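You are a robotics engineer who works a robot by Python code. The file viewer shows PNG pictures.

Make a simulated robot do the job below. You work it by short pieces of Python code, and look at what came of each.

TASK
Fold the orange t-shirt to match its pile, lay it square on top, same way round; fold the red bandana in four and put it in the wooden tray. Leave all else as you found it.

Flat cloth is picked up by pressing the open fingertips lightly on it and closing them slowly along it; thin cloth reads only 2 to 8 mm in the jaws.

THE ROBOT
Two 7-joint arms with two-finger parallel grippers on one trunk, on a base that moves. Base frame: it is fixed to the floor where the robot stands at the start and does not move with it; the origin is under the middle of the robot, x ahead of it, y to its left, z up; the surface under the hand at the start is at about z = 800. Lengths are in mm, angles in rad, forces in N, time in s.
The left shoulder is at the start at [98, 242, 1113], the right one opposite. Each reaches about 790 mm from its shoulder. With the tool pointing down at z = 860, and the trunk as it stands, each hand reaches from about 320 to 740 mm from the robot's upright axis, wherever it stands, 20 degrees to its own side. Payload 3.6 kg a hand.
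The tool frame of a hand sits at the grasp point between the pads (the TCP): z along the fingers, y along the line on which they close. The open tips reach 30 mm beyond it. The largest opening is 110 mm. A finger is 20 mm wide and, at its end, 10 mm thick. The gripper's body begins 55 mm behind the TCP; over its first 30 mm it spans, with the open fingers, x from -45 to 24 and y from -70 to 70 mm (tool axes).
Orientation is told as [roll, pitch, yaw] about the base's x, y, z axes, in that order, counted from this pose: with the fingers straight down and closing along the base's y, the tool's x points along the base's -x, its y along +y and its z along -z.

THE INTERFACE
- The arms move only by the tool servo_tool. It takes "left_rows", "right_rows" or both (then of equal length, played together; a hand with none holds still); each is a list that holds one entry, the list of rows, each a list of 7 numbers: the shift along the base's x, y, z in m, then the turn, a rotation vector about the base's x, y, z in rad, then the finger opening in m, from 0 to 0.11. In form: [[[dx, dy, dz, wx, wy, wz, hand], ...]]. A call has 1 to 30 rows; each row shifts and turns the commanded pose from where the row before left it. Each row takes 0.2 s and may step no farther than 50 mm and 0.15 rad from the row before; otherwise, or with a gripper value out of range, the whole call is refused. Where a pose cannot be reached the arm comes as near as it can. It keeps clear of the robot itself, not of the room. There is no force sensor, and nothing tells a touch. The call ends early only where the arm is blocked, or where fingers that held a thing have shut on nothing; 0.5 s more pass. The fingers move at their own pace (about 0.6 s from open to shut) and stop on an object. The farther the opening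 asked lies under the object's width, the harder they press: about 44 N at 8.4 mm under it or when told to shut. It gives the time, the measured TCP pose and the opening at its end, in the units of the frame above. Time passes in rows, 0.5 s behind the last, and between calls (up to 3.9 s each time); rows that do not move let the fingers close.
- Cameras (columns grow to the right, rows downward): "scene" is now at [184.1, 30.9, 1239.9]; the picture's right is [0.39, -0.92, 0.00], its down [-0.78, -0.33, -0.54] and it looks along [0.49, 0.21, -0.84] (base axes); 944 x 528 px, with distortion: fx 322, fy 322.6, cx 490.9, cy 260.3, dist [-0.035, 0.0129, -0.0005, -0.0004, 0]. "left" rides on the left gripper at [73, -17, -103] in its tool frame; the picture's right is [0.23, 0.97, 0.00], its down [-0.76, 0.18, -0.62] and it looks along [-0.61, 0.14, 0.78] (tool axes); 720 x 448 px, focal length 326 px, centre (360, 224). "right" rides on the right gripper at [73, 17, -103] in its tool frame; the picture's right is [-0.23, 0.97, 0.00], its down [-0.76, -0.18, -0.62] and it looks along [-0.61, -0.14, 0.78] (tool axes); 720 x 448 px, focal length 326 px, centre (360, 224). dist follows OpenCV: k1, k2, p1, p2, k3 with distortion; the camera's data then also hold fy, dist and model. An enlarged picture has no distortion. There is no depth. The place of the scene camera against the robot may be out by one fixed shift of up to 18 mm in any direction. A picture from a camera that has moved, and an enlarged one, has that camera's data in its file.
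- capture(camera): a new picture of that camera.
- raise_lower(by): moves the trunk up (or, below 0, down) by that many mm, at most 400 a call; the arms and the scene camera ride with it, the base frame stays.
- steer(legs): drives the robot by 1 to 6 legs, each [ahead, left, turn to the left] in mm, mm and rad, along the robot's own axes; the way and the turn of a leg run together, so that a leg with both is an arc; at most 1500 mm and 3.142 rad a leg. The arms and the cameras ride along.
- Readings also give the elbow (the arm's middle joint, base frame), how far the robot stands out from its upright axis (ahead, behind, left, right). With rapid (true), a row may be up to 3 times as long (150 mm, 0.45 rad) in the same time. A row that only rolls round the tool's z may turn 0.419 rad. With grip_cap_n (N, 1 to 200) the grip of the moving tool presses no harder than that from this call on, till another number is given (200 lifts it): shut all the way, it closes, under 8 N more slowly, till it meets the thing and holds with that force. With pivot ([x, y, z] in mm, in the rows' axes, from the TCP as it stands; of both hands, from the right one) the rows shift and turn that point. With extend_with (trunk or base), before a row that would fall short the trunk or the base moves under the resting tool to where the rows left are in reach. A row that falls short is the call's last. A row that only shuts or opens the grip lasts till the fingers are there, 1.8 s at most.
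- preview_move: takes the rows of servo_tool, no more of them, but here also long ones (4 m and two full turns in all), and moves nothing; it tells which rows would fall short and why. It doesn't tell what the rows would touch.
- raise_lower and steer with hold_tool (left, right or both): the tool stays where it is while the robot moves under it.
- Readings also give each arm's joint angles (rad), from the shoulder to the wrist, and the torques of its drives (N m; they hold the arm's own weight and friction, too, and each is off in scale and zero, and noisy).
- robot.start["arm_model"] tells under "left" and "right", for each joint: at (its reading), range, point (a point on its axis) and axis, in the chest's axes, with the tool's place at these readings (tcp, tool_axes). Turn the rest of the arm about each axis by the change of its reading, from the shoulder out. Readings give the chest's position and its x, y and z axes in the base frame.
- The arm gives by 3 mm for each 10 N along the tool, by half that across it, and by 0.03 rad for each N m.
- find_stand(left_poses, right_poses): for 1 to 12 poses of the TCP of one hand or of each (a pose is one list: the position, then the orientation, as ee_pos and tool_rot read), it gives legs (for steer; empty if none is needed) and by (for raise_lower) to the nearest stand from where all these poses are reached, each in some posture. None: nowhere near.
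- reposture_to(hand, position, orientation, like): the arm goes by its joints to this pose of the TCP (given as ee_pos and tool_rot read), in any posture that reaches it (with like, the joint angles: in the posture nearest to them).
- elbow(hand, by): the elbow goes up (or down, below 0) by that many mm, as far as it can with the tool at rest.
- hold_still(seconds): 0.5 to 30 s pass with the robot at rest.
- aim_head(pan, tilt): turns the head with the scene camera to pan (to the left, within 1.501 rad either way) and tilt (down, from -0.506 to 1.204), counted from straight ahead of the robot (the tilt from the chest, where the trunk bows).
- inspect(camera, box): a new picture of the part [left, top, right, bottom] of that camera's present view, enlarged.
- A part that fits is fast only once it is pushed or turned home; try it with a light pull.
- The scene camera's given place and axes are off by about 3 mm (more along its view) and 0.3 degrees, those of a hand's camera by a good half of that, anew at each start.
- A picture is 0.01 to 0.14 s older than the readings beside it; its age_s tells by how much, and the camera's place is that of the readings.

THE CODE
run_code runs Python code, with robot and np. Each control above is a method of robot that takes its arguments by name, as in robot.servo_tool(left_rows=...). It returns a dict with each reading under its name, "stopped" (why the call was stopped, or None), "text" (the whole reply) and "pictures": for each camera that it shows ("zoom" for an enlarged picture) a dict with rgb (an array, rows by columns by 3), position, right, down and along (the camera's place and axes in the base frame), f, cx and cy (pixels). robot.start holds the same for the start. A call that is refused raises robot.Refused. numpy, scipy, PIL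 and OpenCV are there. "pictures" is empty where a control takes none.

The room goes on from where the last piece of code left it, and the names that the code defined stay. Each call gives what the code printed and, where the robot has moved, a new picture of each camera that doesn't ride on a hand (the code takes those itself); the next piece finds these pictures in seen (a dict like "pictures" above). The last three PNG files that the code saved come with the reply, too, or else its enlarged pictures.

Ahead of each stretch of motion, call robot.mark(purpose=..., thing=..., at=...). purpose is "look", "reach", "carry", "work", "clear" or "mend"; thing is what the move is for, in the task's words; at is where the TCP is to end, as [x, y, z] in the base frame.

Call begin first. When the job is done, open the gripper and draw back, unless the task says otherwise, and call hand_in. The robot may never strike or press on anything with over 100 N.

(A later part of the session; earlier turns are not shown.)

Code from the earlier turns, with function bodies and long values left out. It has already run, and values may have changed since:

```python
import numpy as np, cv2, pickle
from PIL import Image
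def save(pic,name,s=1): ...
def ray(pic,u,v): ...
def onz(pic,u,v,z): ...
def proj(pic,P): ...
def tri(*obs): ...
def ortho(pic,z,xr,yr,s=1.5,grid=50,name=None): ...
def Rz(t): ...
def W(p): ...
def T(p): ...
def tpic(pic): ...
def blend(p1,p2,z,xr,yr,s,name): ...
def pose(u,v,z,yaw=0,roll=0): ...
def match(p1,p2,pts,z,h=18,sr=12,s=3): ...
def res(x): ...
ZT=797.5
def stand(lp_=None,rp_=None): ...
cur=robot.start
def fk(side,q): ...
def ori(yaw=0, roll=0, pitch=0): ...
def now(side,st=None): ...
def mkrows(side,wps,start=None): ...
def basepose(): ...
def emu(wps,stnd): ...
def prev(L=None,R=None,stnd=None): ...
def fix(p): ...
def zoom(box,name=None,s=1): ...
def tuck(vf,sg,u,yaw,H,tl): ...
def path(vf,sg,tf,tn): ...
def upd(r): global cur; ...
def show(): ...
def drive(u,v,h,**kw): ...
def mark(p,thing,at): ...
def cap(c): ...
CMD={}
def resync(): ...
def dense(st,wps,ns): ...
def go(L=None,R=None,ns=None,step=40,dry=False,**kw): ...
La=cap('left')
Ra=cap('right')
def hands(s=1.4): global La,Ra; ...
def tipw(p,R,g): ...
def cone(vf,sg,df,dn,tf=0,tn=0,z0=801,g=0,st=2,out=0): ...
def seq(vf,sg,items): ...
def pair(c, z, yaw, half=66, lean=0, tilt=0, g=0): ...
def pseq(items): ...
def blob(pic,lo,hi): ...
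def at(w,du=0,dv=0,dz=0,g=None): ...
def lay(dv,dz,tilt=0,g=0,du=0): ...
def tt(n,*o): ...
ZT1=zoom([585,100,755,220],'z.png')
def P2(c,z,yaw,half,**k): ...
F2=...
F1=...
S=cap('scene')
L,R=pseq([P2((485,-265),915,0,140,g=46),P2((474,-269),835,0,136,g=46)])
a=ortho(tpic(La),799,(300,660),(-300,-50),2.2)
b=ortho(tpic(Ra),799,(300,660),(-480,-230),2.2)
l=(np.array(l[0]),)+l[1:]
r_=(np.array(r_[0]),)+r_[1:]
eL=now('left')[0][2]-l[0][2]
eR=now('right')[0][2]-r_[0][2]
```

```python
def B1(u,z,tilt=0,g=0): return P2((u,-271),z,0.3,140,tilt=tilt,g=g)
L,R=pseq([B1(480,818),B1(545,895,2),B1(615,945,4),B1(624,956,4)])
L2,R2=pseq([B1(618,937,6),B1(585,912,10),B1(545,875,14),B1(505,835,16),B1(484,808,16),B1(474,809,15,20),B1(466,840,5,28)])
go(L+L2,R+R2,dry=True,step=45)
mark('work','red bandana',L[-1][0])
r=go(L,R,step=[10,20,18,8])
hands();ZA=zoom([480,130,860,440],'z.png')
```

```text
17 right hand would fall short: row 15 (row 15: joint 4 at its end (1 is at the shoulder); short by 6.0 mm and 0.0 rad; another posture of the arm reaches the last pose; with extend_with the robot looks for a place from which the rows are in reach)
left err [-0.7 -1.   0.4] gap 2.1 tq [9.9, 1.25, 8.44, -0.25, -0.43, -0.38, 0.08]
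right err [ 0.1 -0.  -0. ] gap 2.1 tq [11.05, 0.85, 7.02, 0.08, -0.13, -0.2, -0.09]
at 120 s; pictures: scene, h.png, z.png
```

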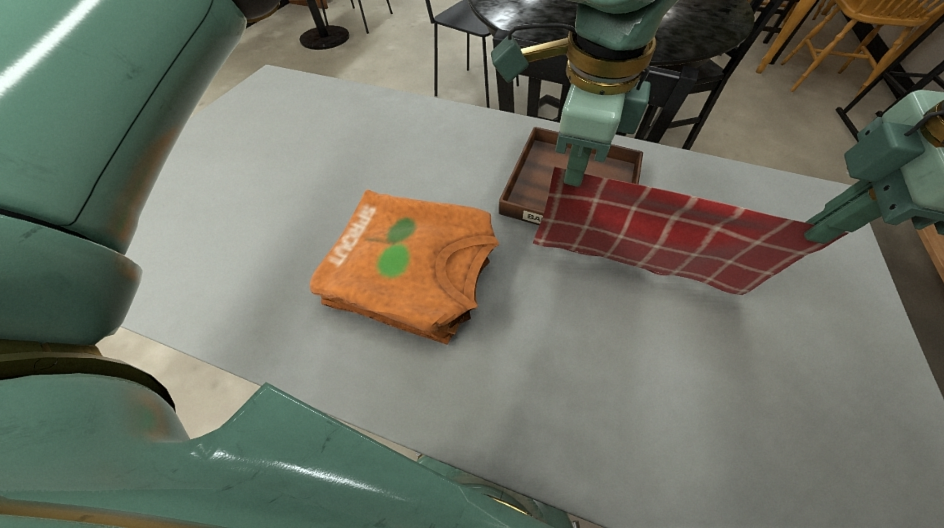

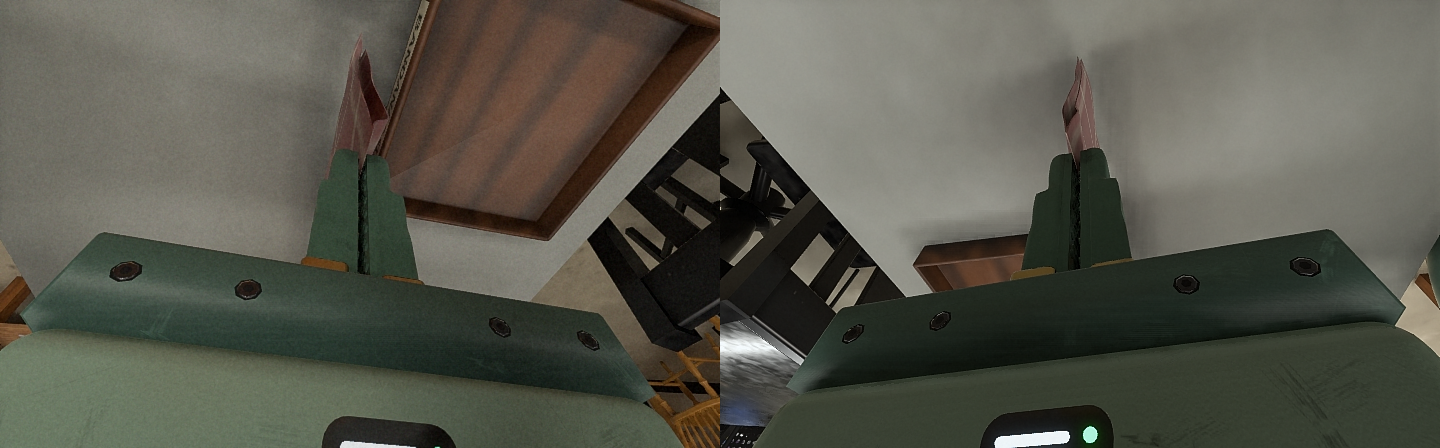

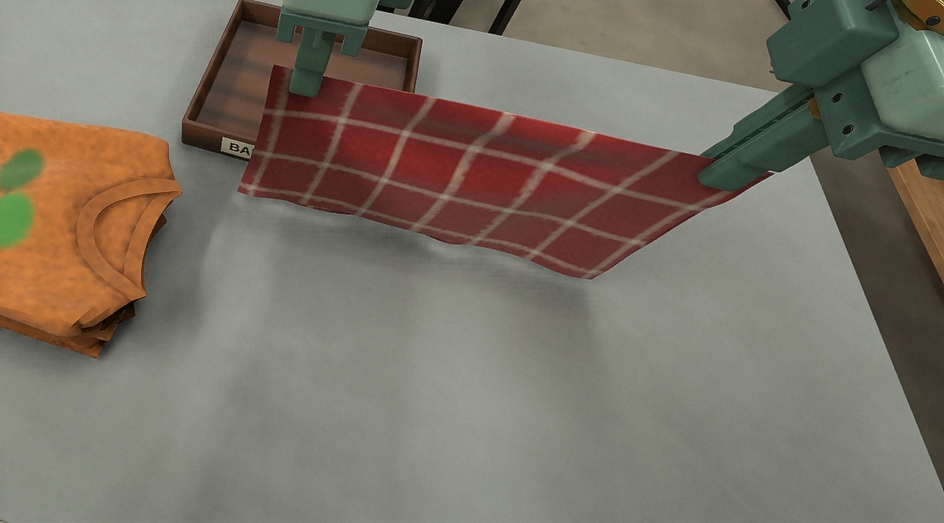

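```python
L,R=pseq([B1(616,936,6),B1(585,912,9),B1(545,874,12),B1(508,835,13),B1(486,807,13)])
go(L,R,dry=True)
mark('work','red bandana',L[-1][0])
r=go(L,R,step=[10,14,16,16,10])
hands();ZA=zoom([480,200,860,480],'z.png')
```

```text
8 every row is in reach
left err [-1.6 -1.2 -0.9] gap 2.1 tq [7.16, 0.32, 6.5, 1.33, 0.03, -0.63, 0.09]
right err [-0.6  0.4 -0.2] gap 2.1 tq [7.57, 2.92, 5.16, 1.49, -0.1, -0.62, -0.09]
at 125 s; pictures: scene, h.png, z.png
```

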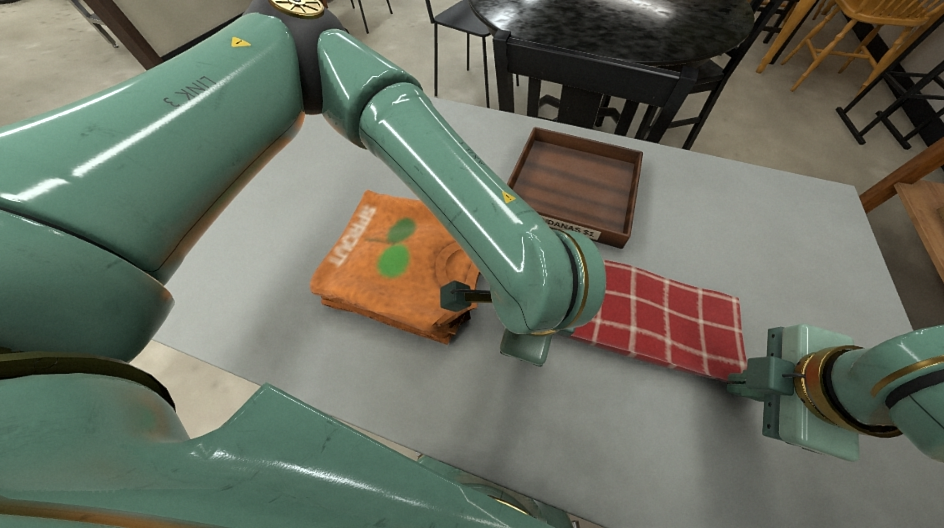

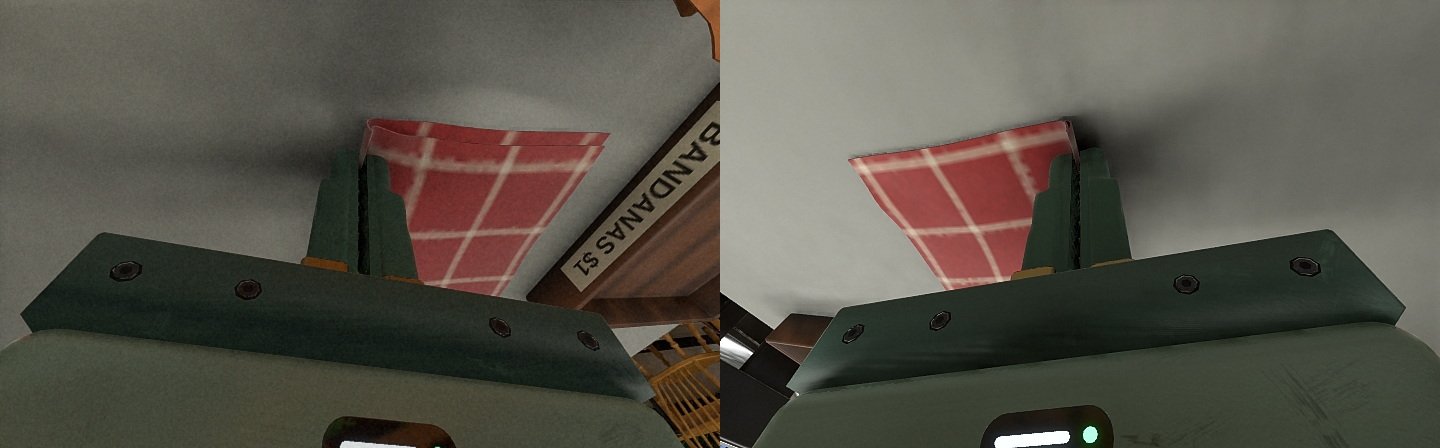

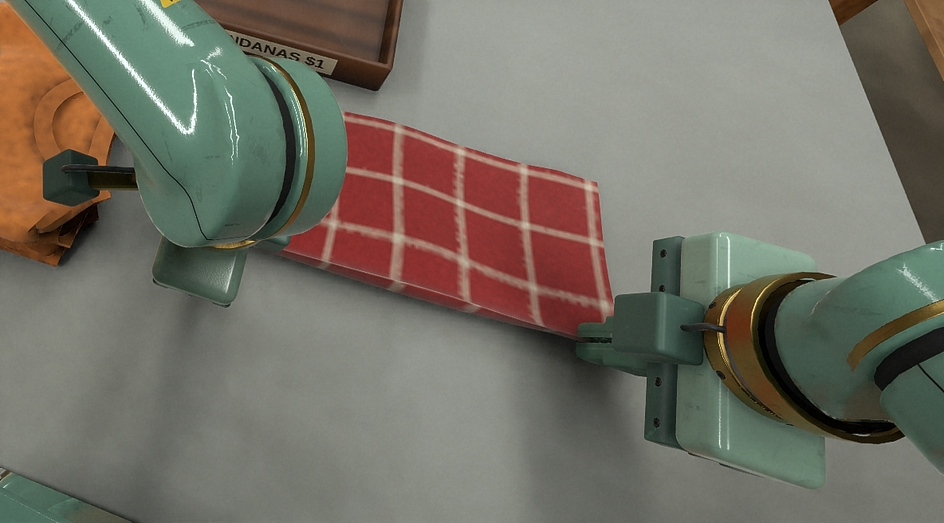

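```python
L,R=pseq([B1(479,808,9,20),B1(468,842,0,28),P2((525,-270),880,-42,108,lean=2,g=40),P2((546,-270),860,-90,58,lean=4,g=46)])
go(L,R,dry=True)
mark('clear','red bandana',L[1][0])
r=go(L[:2],R[:2],ns=[3,3])
mark('reach','red bandana',L[-1][0])
r=go(L[2:],R[2:],step=25);show()
hands()
a=ortho(tpic(La),802,(430,670),(-470,-70),1.8);b=ortho(tpic(Ra),802,(430,670),(-470,-70),1.8)
Image.fromarray(np.hstack([a,b])).save('o.png')
```

```text
15 every row is in reach
left err [-0.9 -0.9  0.6] gap 28.0 tq [7.47, -0.53, 7.53, 0.77, -0.14, -0.28, 0.06]
right err [-0.2 -0.7  0. ] gap 28.0 tq [8.08, 1.8, 5.7, 1.53, 0.19, -0.07, -0.1]
left err [-1.5 -0.9  0.5] gap 45.8 tq [9.59, -0.84, 8.01, 1.87, -0.17, -0.06, 0.08]
right err [ 0.1 -0.8 -0.3] gap 45.8 tq [9.38, 1.02, 6.54, 0.8, 0.01, 0.06, -0.14]
left [ 604.6 -270.9  890.4] [179.8  -0.2   4.1] gap 45.8 q [1.604, -0.049, -1.428, 1.281, 2.114, -2.056, -1.068]
right [ 486.1 -270.8  889.6] [ 0.1  0.  -4. ] gap 45.8 q [1.929, 0.49, -1.834, 2.26, 1.951, -1.613, 2.182]
base [ 116.  -160.4   -4.1] t 129.5
at 130 s; pictures: scene, h.png, o.png
```

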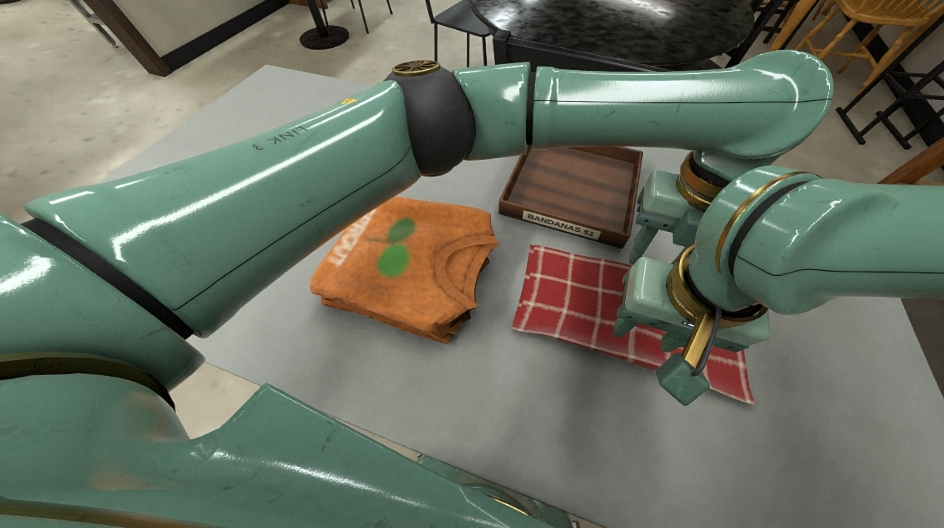

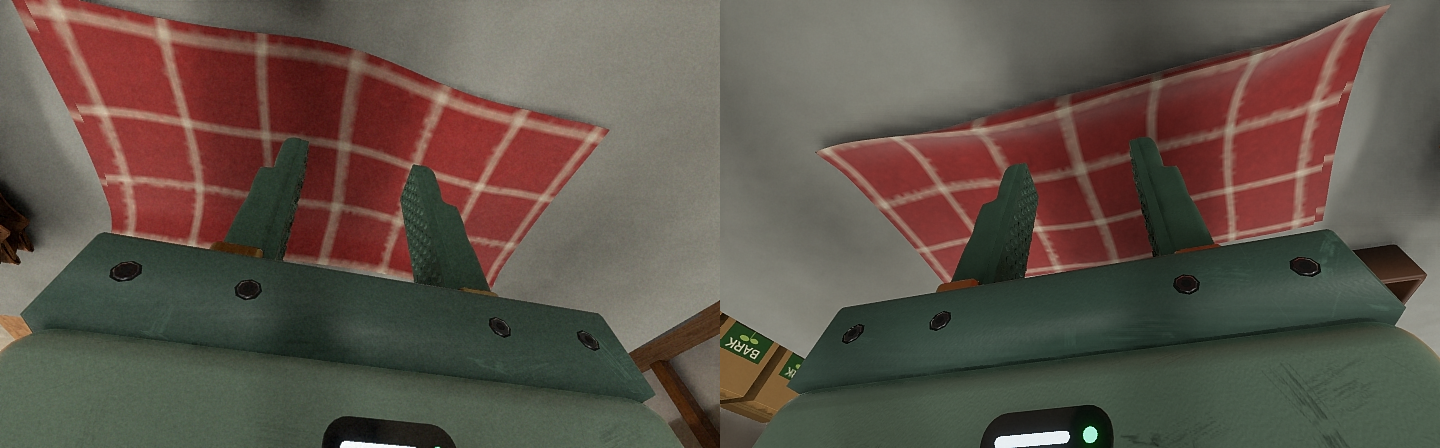

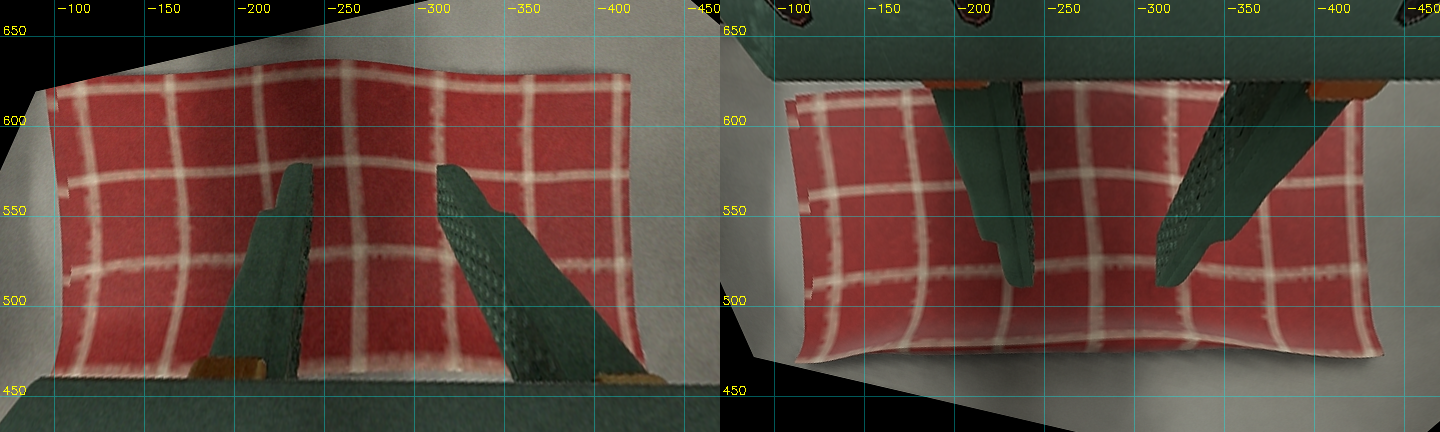

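```python
l=tipw((612,-261,798),pair((0,0),0,-90,lean=3.5)[0][1],46);r_=tipw((495,-273,797.3),pair((0,0),0,-90,lean=3.5)[1][1],46)
r=go([at(l,dz=20),l],[at(r_,dz=20),r_],step=[18,5])
eL=now('left')[0][2]-l[0][2];eR=now('right')[0][2]-r_[0][2]
if 2<eL<8 and 2<eR<8:
    mark('work','red bandana',l[0])
    r=go([at(l,g=0)]*2,[at(r_,g=0)]*2,ns=[10,2])
hands()
```

```text
left err [-1.7 -0.7  3.9] gap 45.8 tq [7.36, -2.13, 4.53, 1.53, 0.25, -0.11, 0.13]
right err [ 0.2 -0.5  4. ] gap 45.8 tq [7.9, -0.63, 3.4, 1.24, 0.44, 0.43, -0.09]
left err [-1.2 -0.5  3.8] gap 1.8 tq [7.61, -1.45, 5.21, 1.49, -0.09, -0.21, 0.06]
right err [ 0.4 -0.3  4.1] gap 7.0 tq [7.48, 0.19, 3.42, 1.45, 0.47, 0.25, -0.13]
at 144 s; pictures: scene, h.png
```

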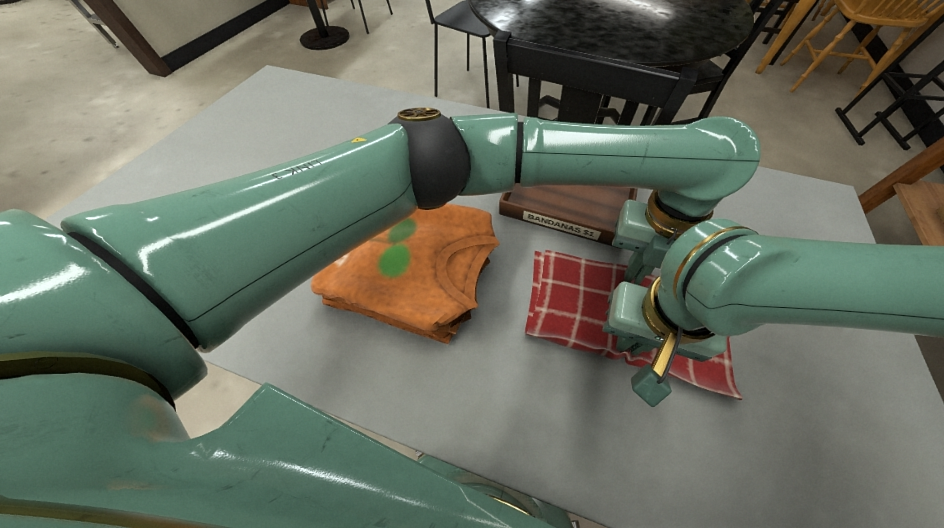

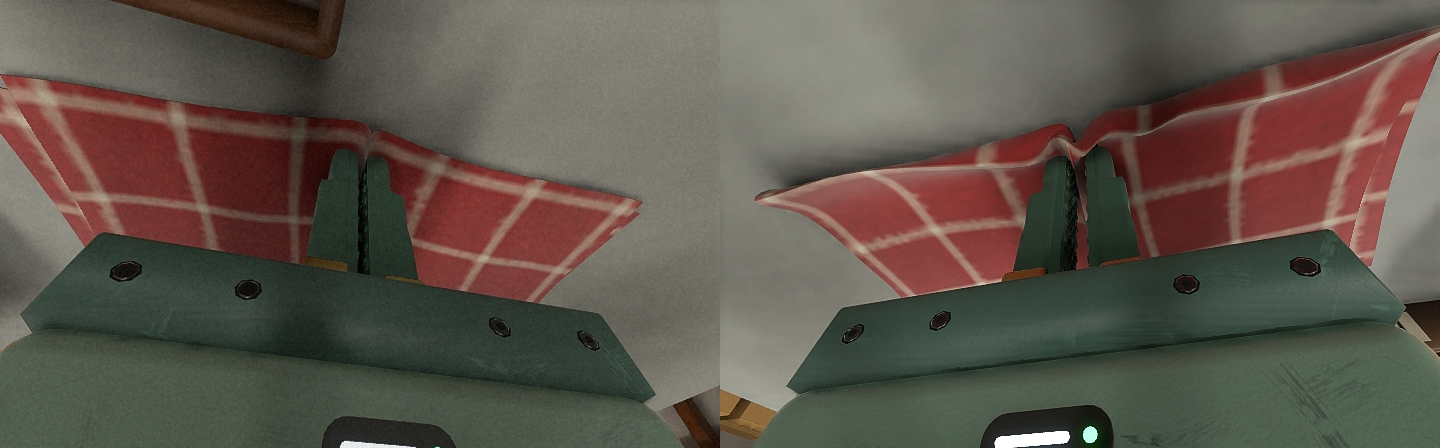

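```python
save(robot.inspect(camera='left',box=[300,100,440,190])['pictures']['zoom'],'zl.png',1.5)
save(robot.inspect(camera='right',box=[270,80,440,190])['pictures']['zoom'],'zr.png',1.5)
a=ortho(tpic(La),802,(430,670),(-470,-70),1.8);b=ortho(tpic(Ra),802,(430,670),(-470,-70),1.8)
Image.fromarray(np.hstack([a,b])).save('o.png')
```

```text
at 144 s; pictures: zl.png, zr.png, o.png
```

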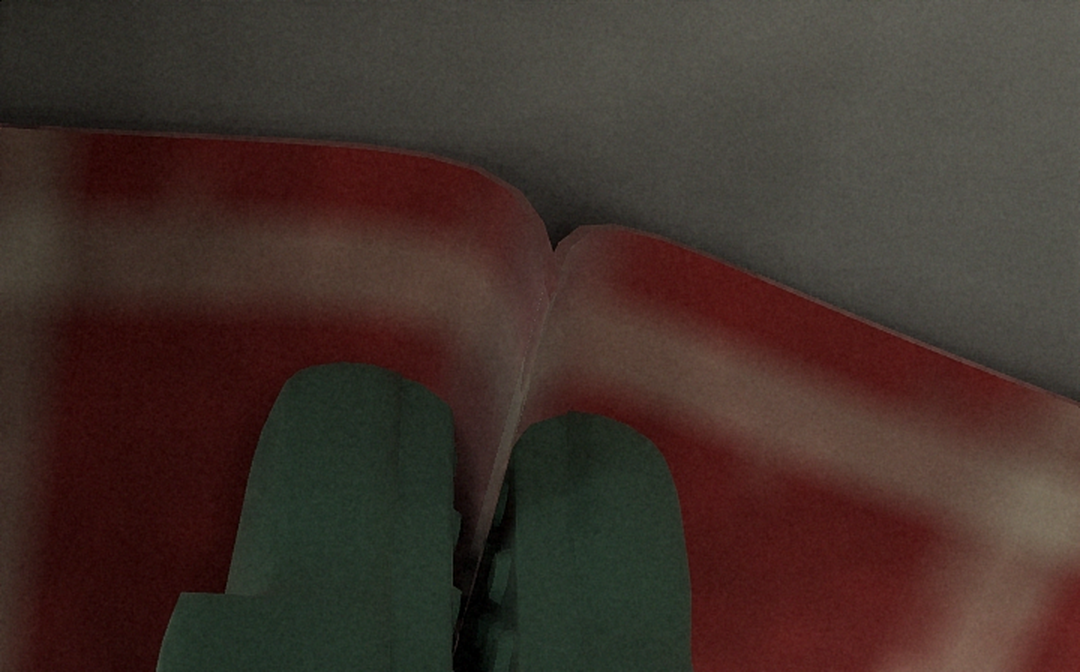

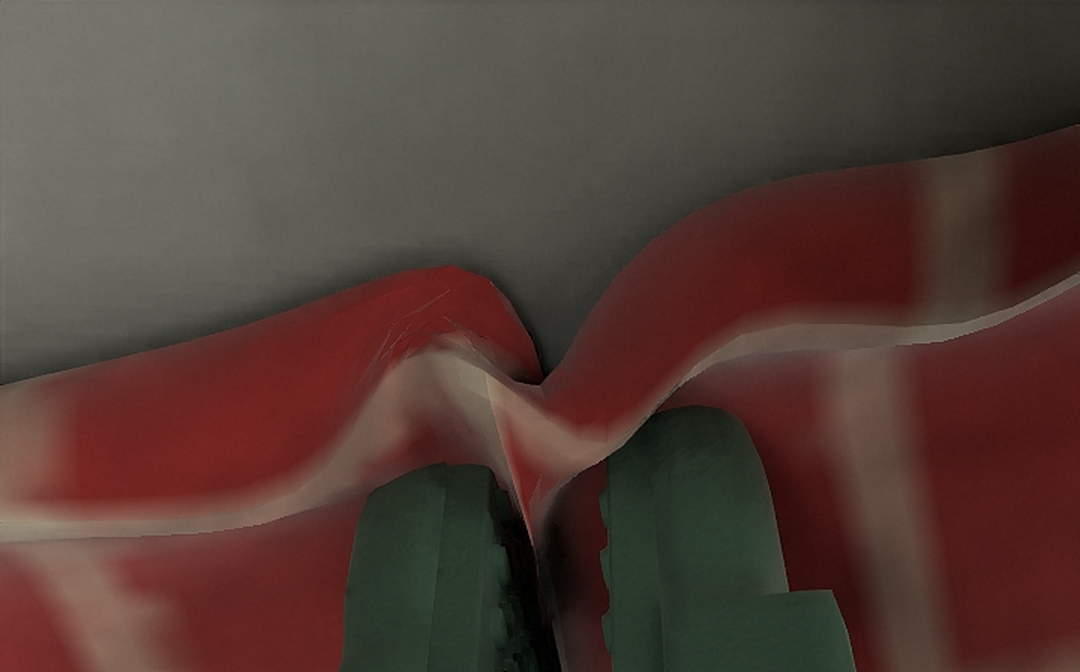

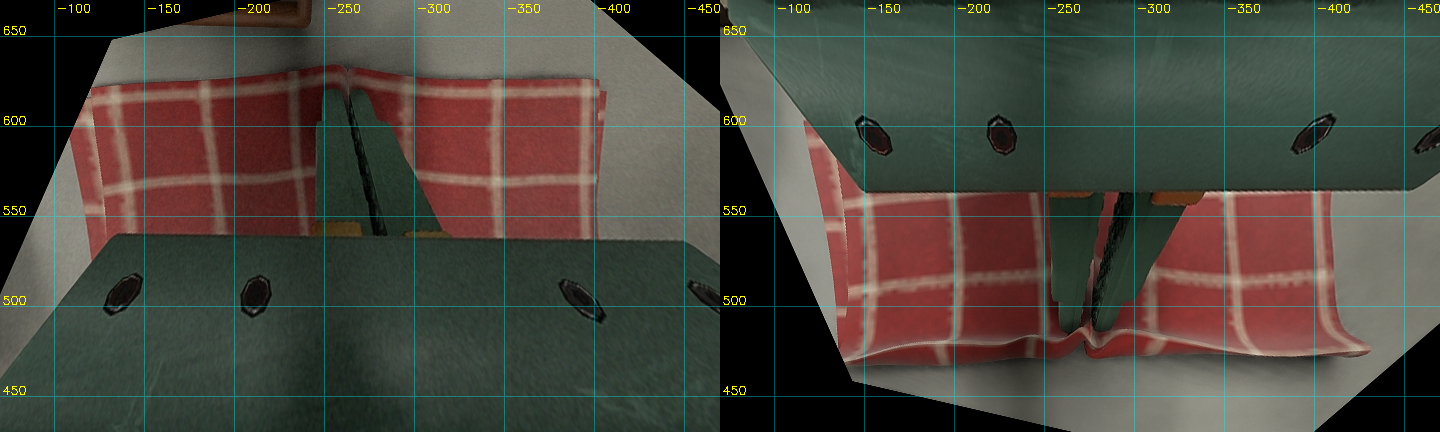

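```python
l0=CMD['left'];Rl=pair((0,0),0,-90,lean=7)[0][1]
l=tipw((591,-261.5,798.3),Rl,34)
Ls=[at(l0,dz=9,g=0),at(l0,dz=10,g=34),at(l,dz=11),l]
print(prev(L=Ls)['text'])
import inspect as _i
for sd in('left','right'): print(sd,now(sd)[0].round(1))
```

```text
every row is in reach
left [ 612.6 -261.5  831.7]
right [ 493.6 -273.3  831.3]
at 144 s; pictures: scene
```

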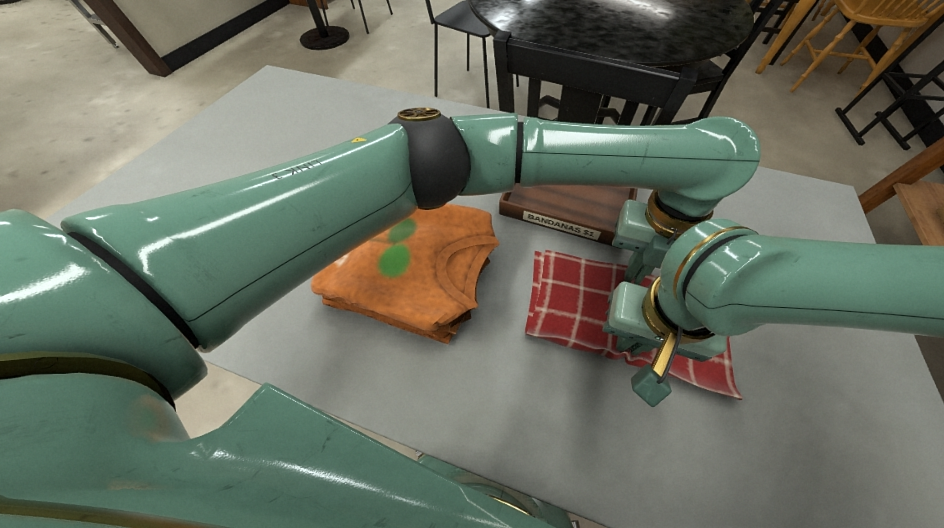

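```python
mark('mend','red bandana',l[0])
r=go(L=[at(l0,dz=7,g=0),at(l0,dz=11,g=34),at(l,dz=12)],ns=[1,3,3])
hands();save(robot.inspect(camera='left',box=[250,60,490,220])['pictures']['zoom'],'zl.png',1.5)
```

```text
left err [-1.9 -1.   0.4] gap 34.3 tq [10.16, -2.24, 7.73, 1.75, 0.06, -0.24, 0.08]
at 146 s; pictures: scene, h.png, zl.png
```

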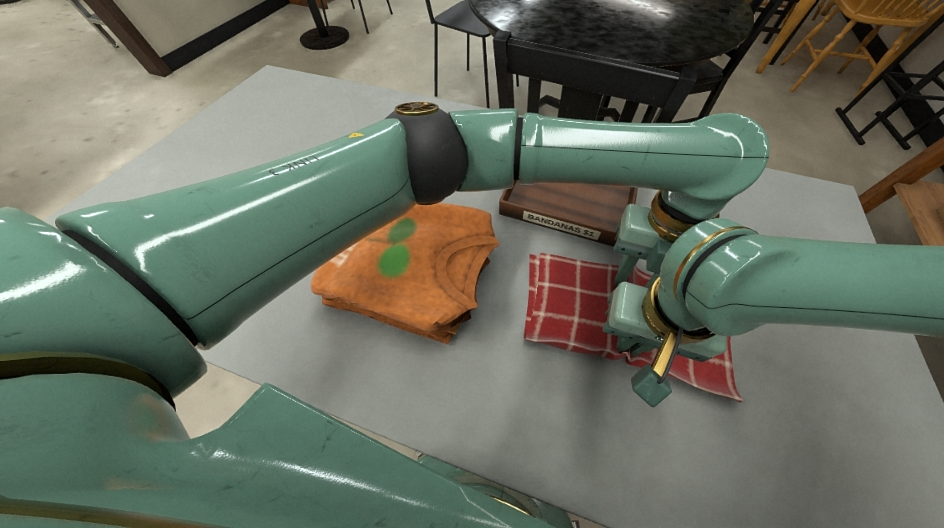

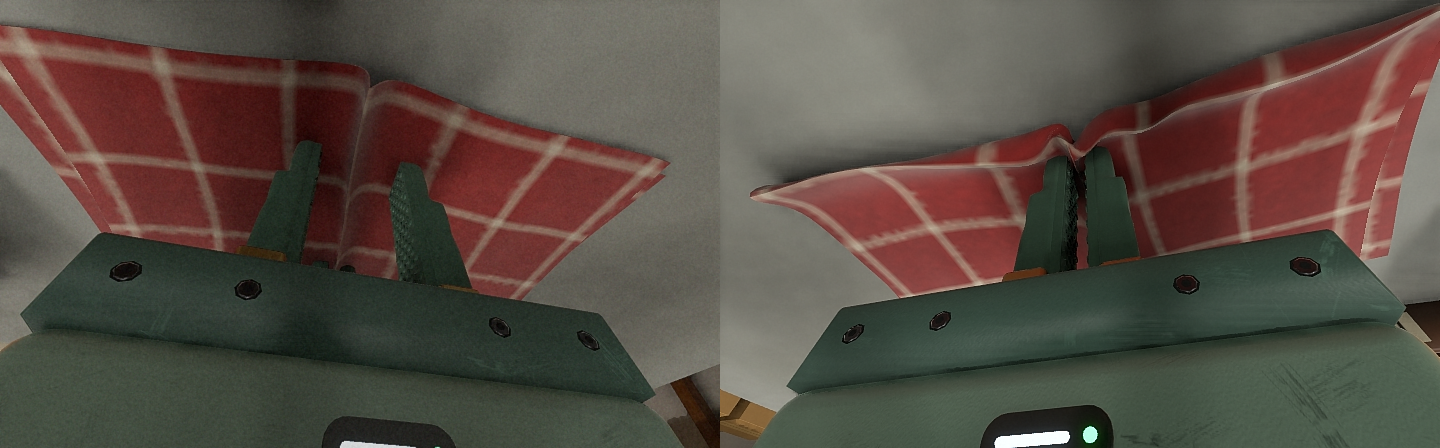

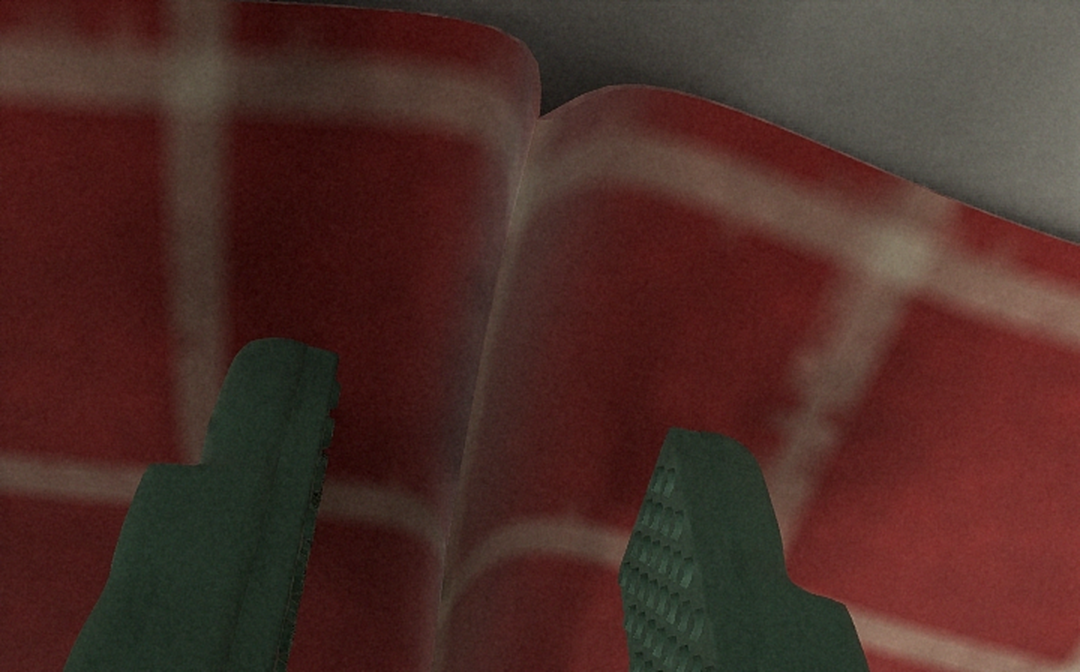

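```python
l=at(l,du=1,dz=-0.5)
r=go(L=[l],ns=[3])
r=go(L=[at(l,g=0)]*2,ns=[8,2])
hands();print(cur['right_finger_gap'])
a=ortho(tpic(La),802,(430,670),(-470,-70),1.8);b=ortho(tpic(Ra),802,(430,670),(-470,-70),1.8)
Image.fromarray(np.hstack([a,b])).save('o.png')
```

```text
left err [-2.  -1.6  4.5] gap 34.6 tq [7.58, -1.43, 5.01, 0.97, -0.69, -0.2, -0.01]
left err [-2.2 -1.5  5.5] gap 7.3 tq [6.86, -0.5, 3.97, 0.89, -0.88, -0.42, 0.08]
6.6
at 155 s; pictures: scene, h.png, o.png
```

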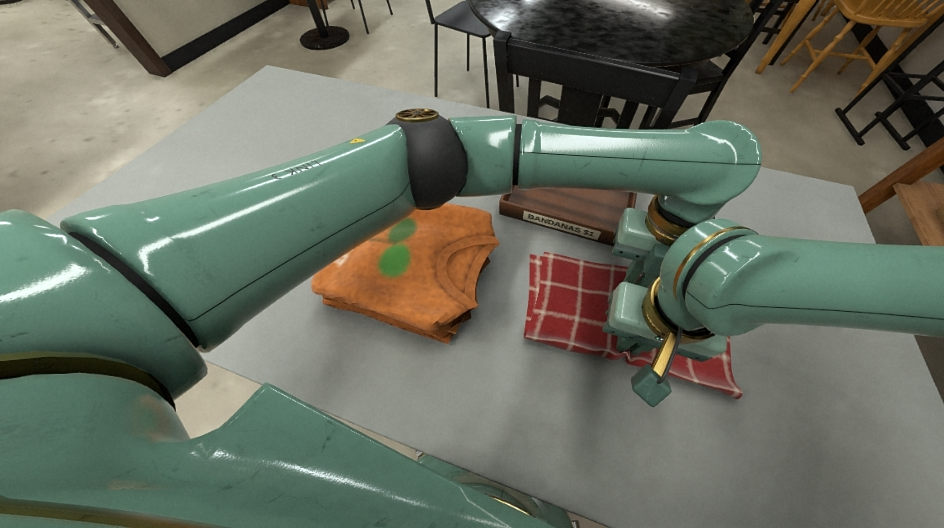

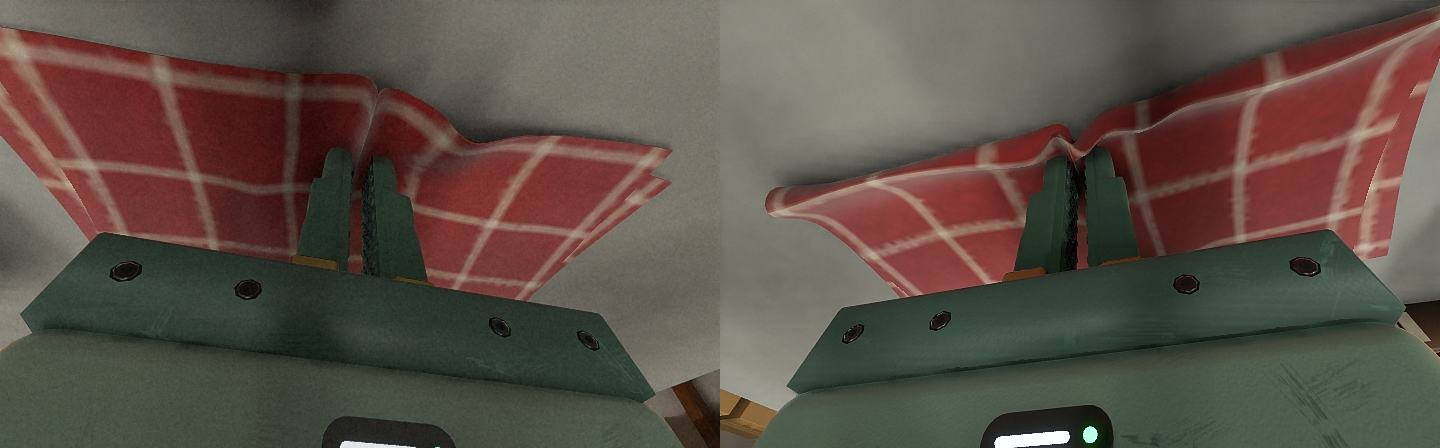

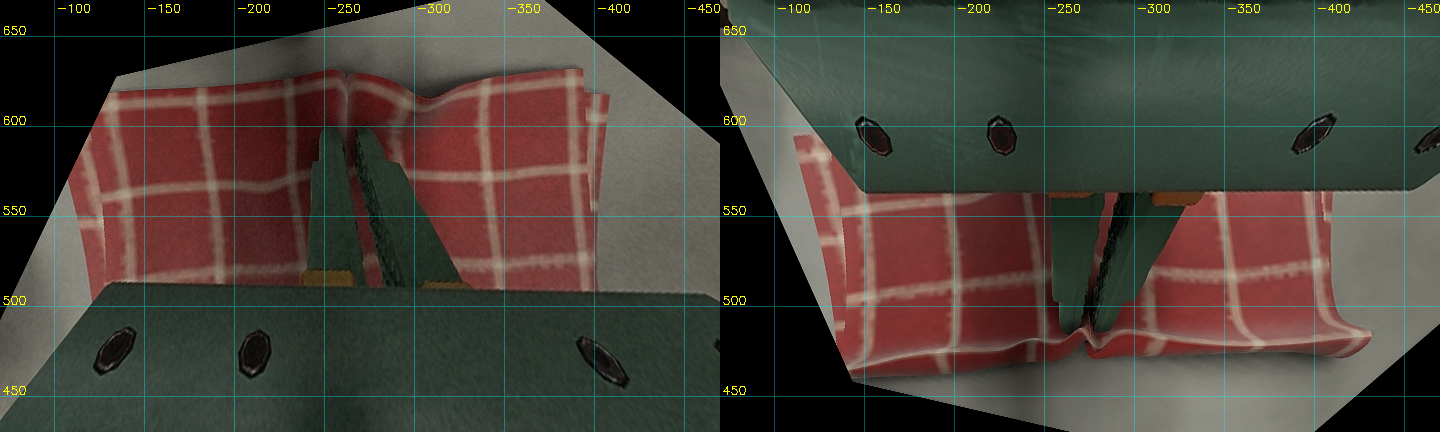

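```python
l=CMD['left'];r_=CMD['right']
mark('work','red bandana',at(l,dz=178)[0])
r=go([at(l,du=1,dz=22),at(l,du=2,dz=125),at(l,du=2,dz=180)],[at(r_,dz=21),at(r_,dz=123),at(r_,dz=178)],step=[9,18,12])
hands();ZA=zoom([560,130,860,400],'z.png');save(robot.inspect(camera='left',box=[230,0,490,220])['pictures']['zoom'],'zl.png',1.5)
```

```text
left err [-1.8 -0.8  0.3] gap 1.8 tq [10.12, 1.06, 7.94, 0.08, -0.68, -0.42, 0.09]
right err [-0.1 -0.2  0.7] gap 1.8 tq [9.22, -0.38, 5.92, -0.58, 0.56, 0.16, -0.09]
at 159 s; pictures: scene, h.png, z.png, zl.png
```

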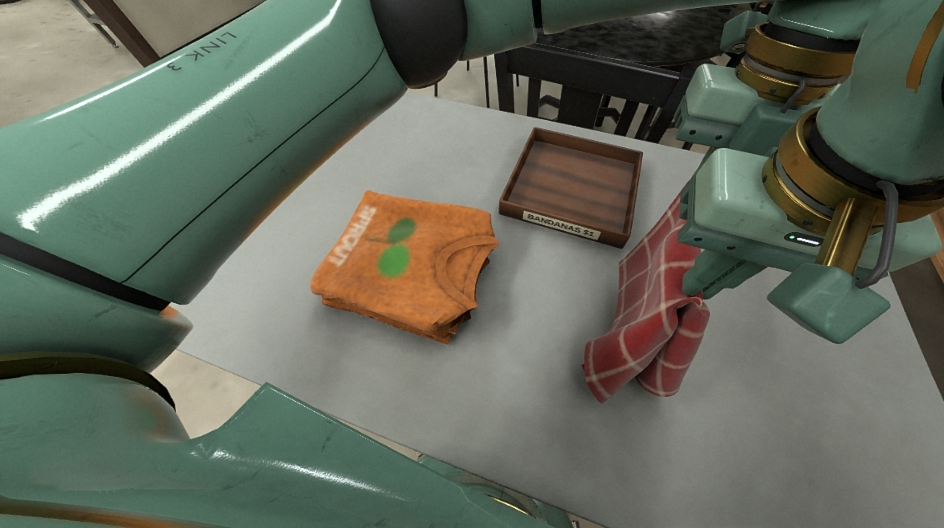

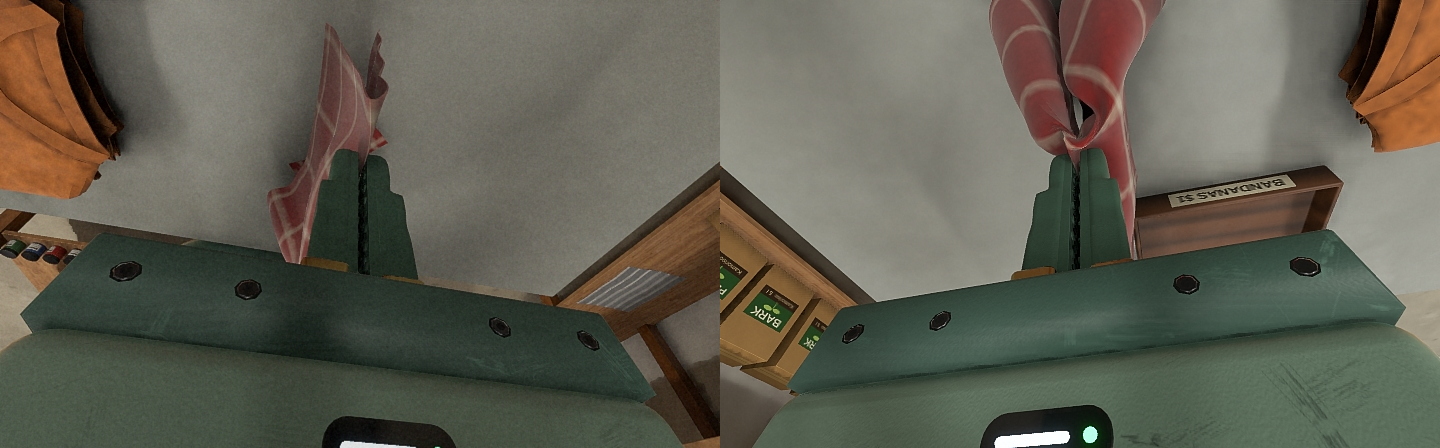

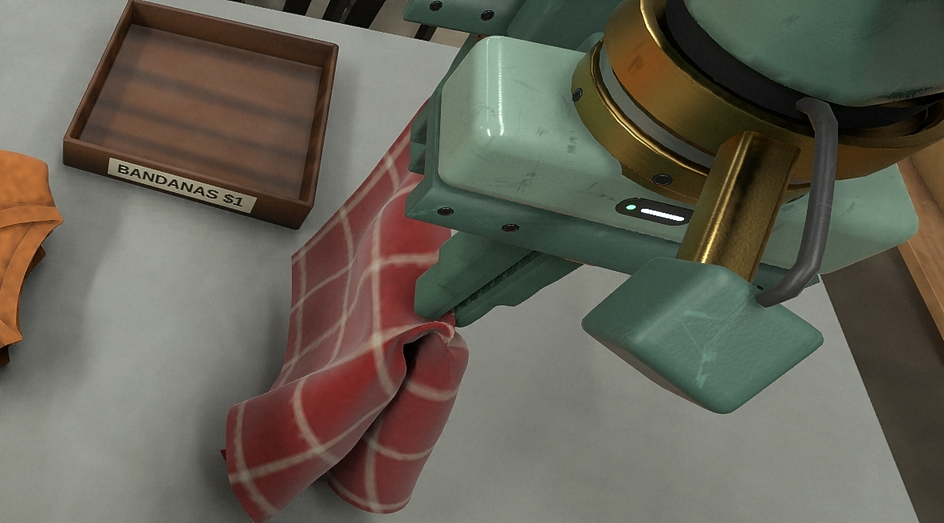

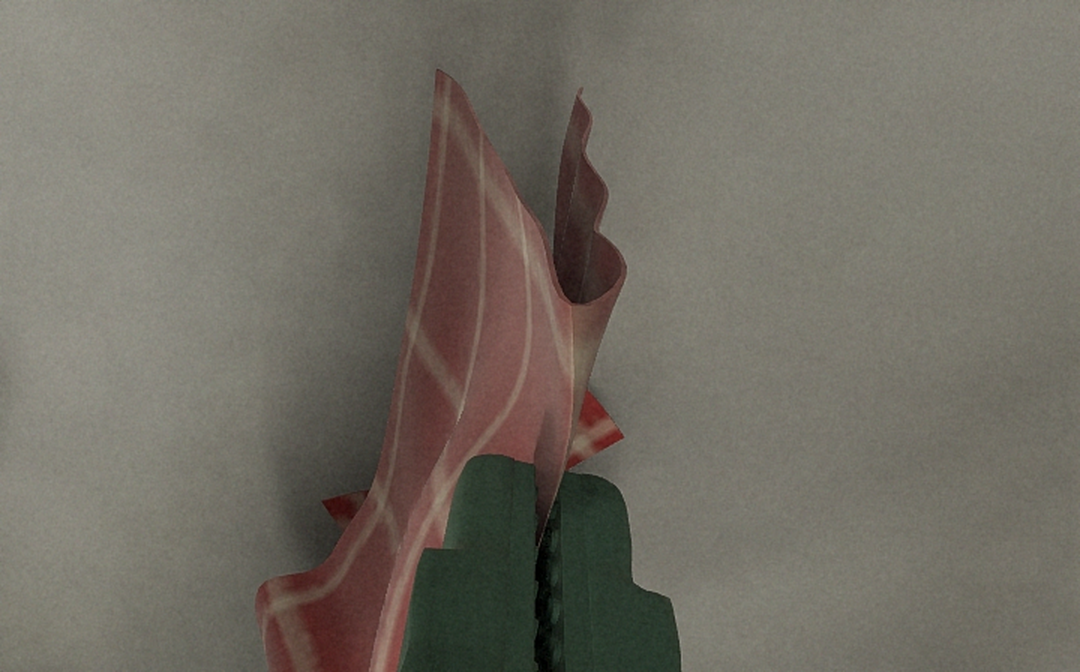

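```python
ZLz=robot.inspect(camera='left',box=[230,0,490,220])['pictures']['zoom']
tt('D',(ZA,221,452),(ZLz,322/1.5,500/1.5));print('D on table',T(onz(ZLz,322/1.5,500/1.5,802)).round(),T(onz(ZA,221,452,802)).round(),'C on table',T(onz(ZLz,623/1.5,436/1.5,802)).round())
tt('A',(ZA,292,257),(ZLz,437/1.5,69/1.5))
def bright(p,name,s=1,g=.7):
    im=(255*(p['rgb']/255.)**g).astype(np.uint8);save(dict(rgb=im),name,s)
bright(zoom([560,280,740,420]),'z.png',1.3)
bright(robot.inspect(camera='right',box=[240,0,480,270])['pictures']['zoom'],'zr.png',1.5)
bright(robot.inspect(camera='left',box=[250,90,430,270])['pictures']['zoom'],'zl.png',1.5)
show()
```

```text
D [ 451. -214.  796.] [6.5, 6.5]
D on table [ 457. -209.  802.] [ 447. -219.  802.] C on table [ 509. -307.  802.]
A [ 608. -236.  828.] [5.7, 5.7]
left [ 595.9 -262.3 1007.9] [179.9  -0.2   6.9] gap 1.8 q [1.868, -0.031, -1.403, 1.278, 2.503, -2.208, -0.951]
right [ 493.1 -273.2 1005.9] [ 0.  -0.2 -3.9] gap 1.8 q [2.204, 0.52, -1.7, 2.203, 2.37, -1.723, 2.1]
base [ 116.  -160.4   -4.1] t 158.3
at 159 s; pictures: z.png, zr.png, zl.png
```

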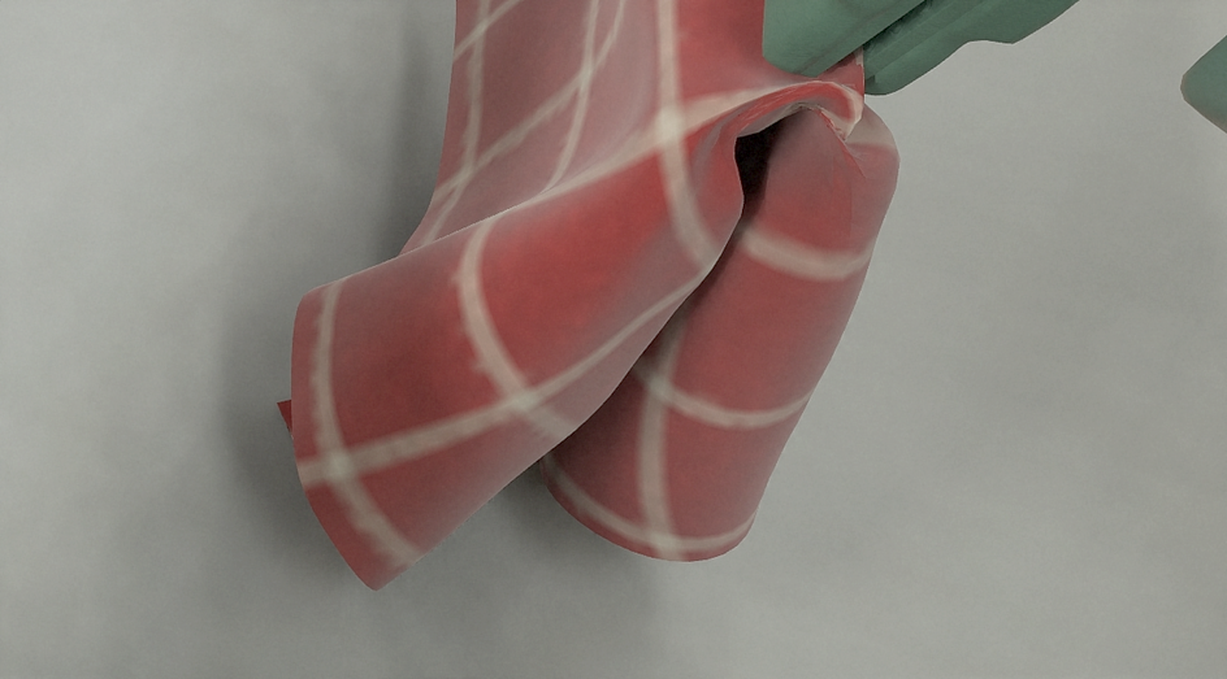

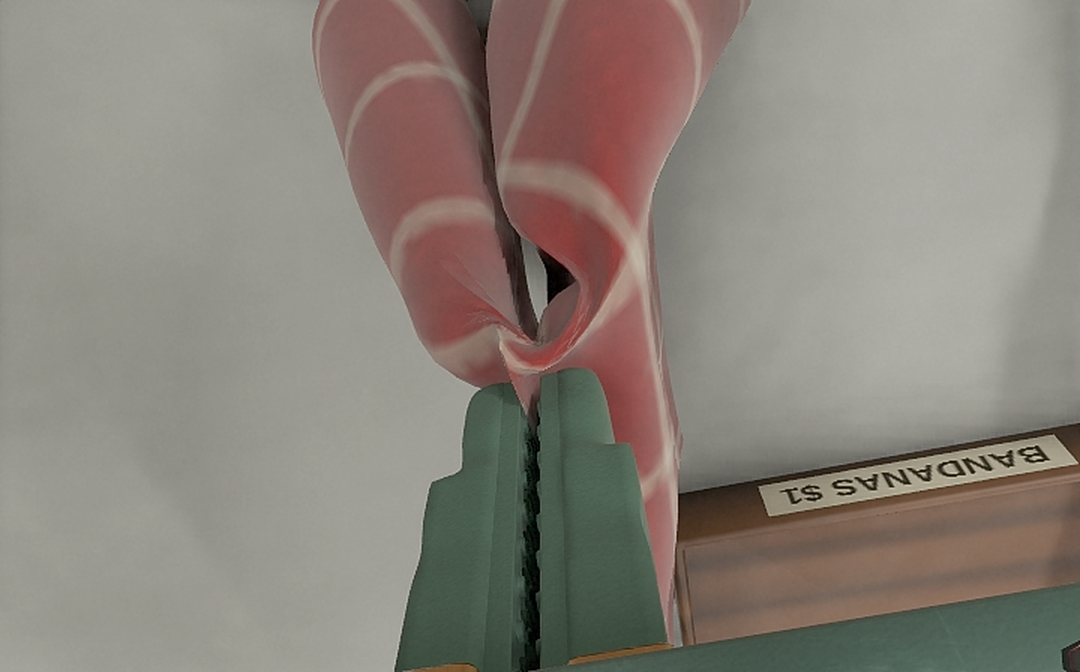

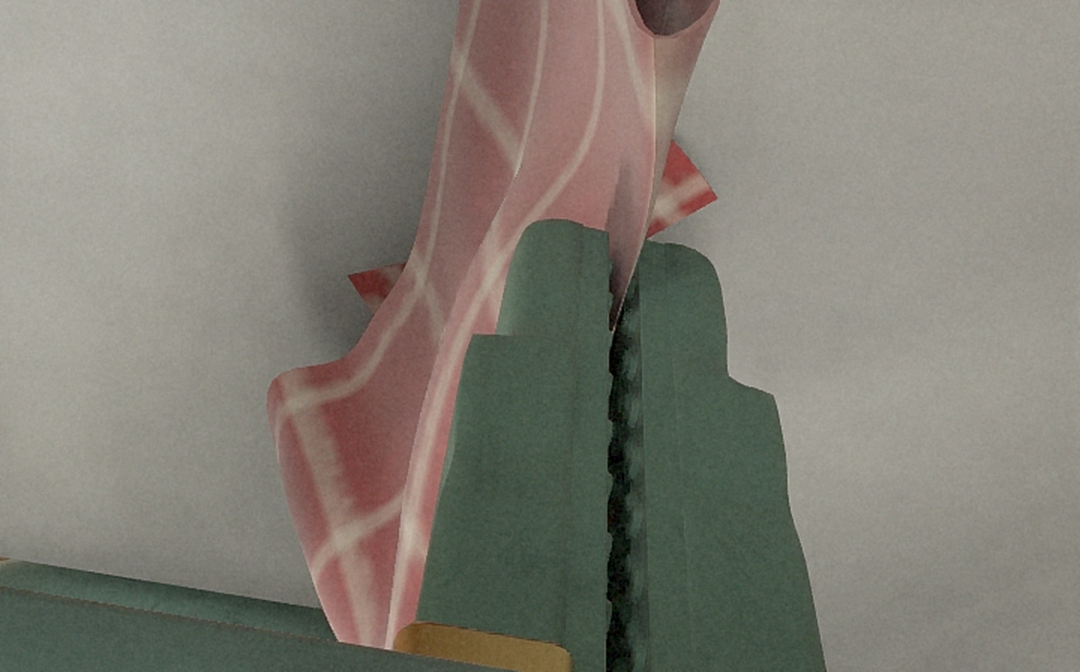

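```python
def mv(w,du,dv,dz,roll=0,g=None):
    tip=w[0]-w[1]@[0,0,30.];return tipw(tip+[du,dv,dz],ori(0,roll)@w[1],w[2] if g is None else g)
l=CMD['left'];r_=CMD['right']
for du,rl in((0,-10),(-10,-14),(0,-18)):
    items=[(0,-18,-32,0),(du*.4,-65,-80,rl*.5),(du*.8,-110,-125,rl),(du,-135,-150,rl)]
    L=[mv(l,*a) for a in items];R=[mv(r_,*a) for a in items];print(du,rl,prev(L,R)['text'][:300])
```

```text
0 -10 left hand would fall short: row 4 (row 4: joint 2 at its end (1 is at the shoulder); short by 3.0 mm and 0.0 rad; the last pose is in reach with the trunk moved by -100.0 mm; with extend_with the robot looks for a place from which the rows are in reach)
-10 -14 every row is in reach
0 -18 every row is in reach
at 159 s; pictures: scene
```

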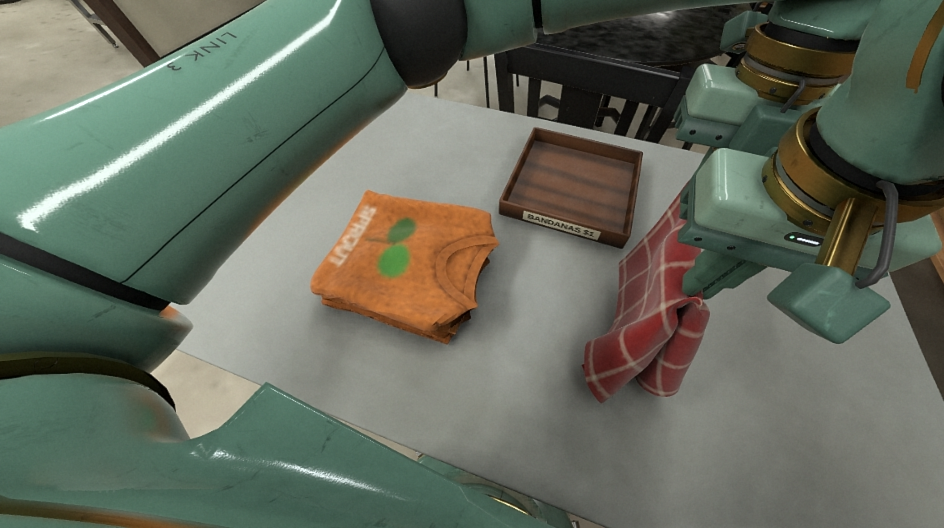

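```python
du,rl=-6,-15
items=[(0,-18,-32,0),(du*.4,-65,-80,rl*.5),(du*.8,-110,-125,rl),(du,-135,-152,rl)]
L=[mv(l,*a) for a in items];R=[mv(r_,*a) for a in items]
mark('mend','red bandana',L[-1][0])
r=go(L,R,step=[14,18,18,14])
hands();bright(zoom([540,210,800,440]),'z.png',1.3)
```

```text
left err [-1.2  0.3 -0.1] gap 1.8 tq [9.16, -3.16, 6.53, 2.97, -0.06, 0.13, 0.07]
right err [-0.6  0.2  0.1] gap 1.8 tq [9.37, -0.32, 5.22, 1.18, 0.29, -0.3, -0.1]
at 162 s; pictures: scene, h.png, z.png
```

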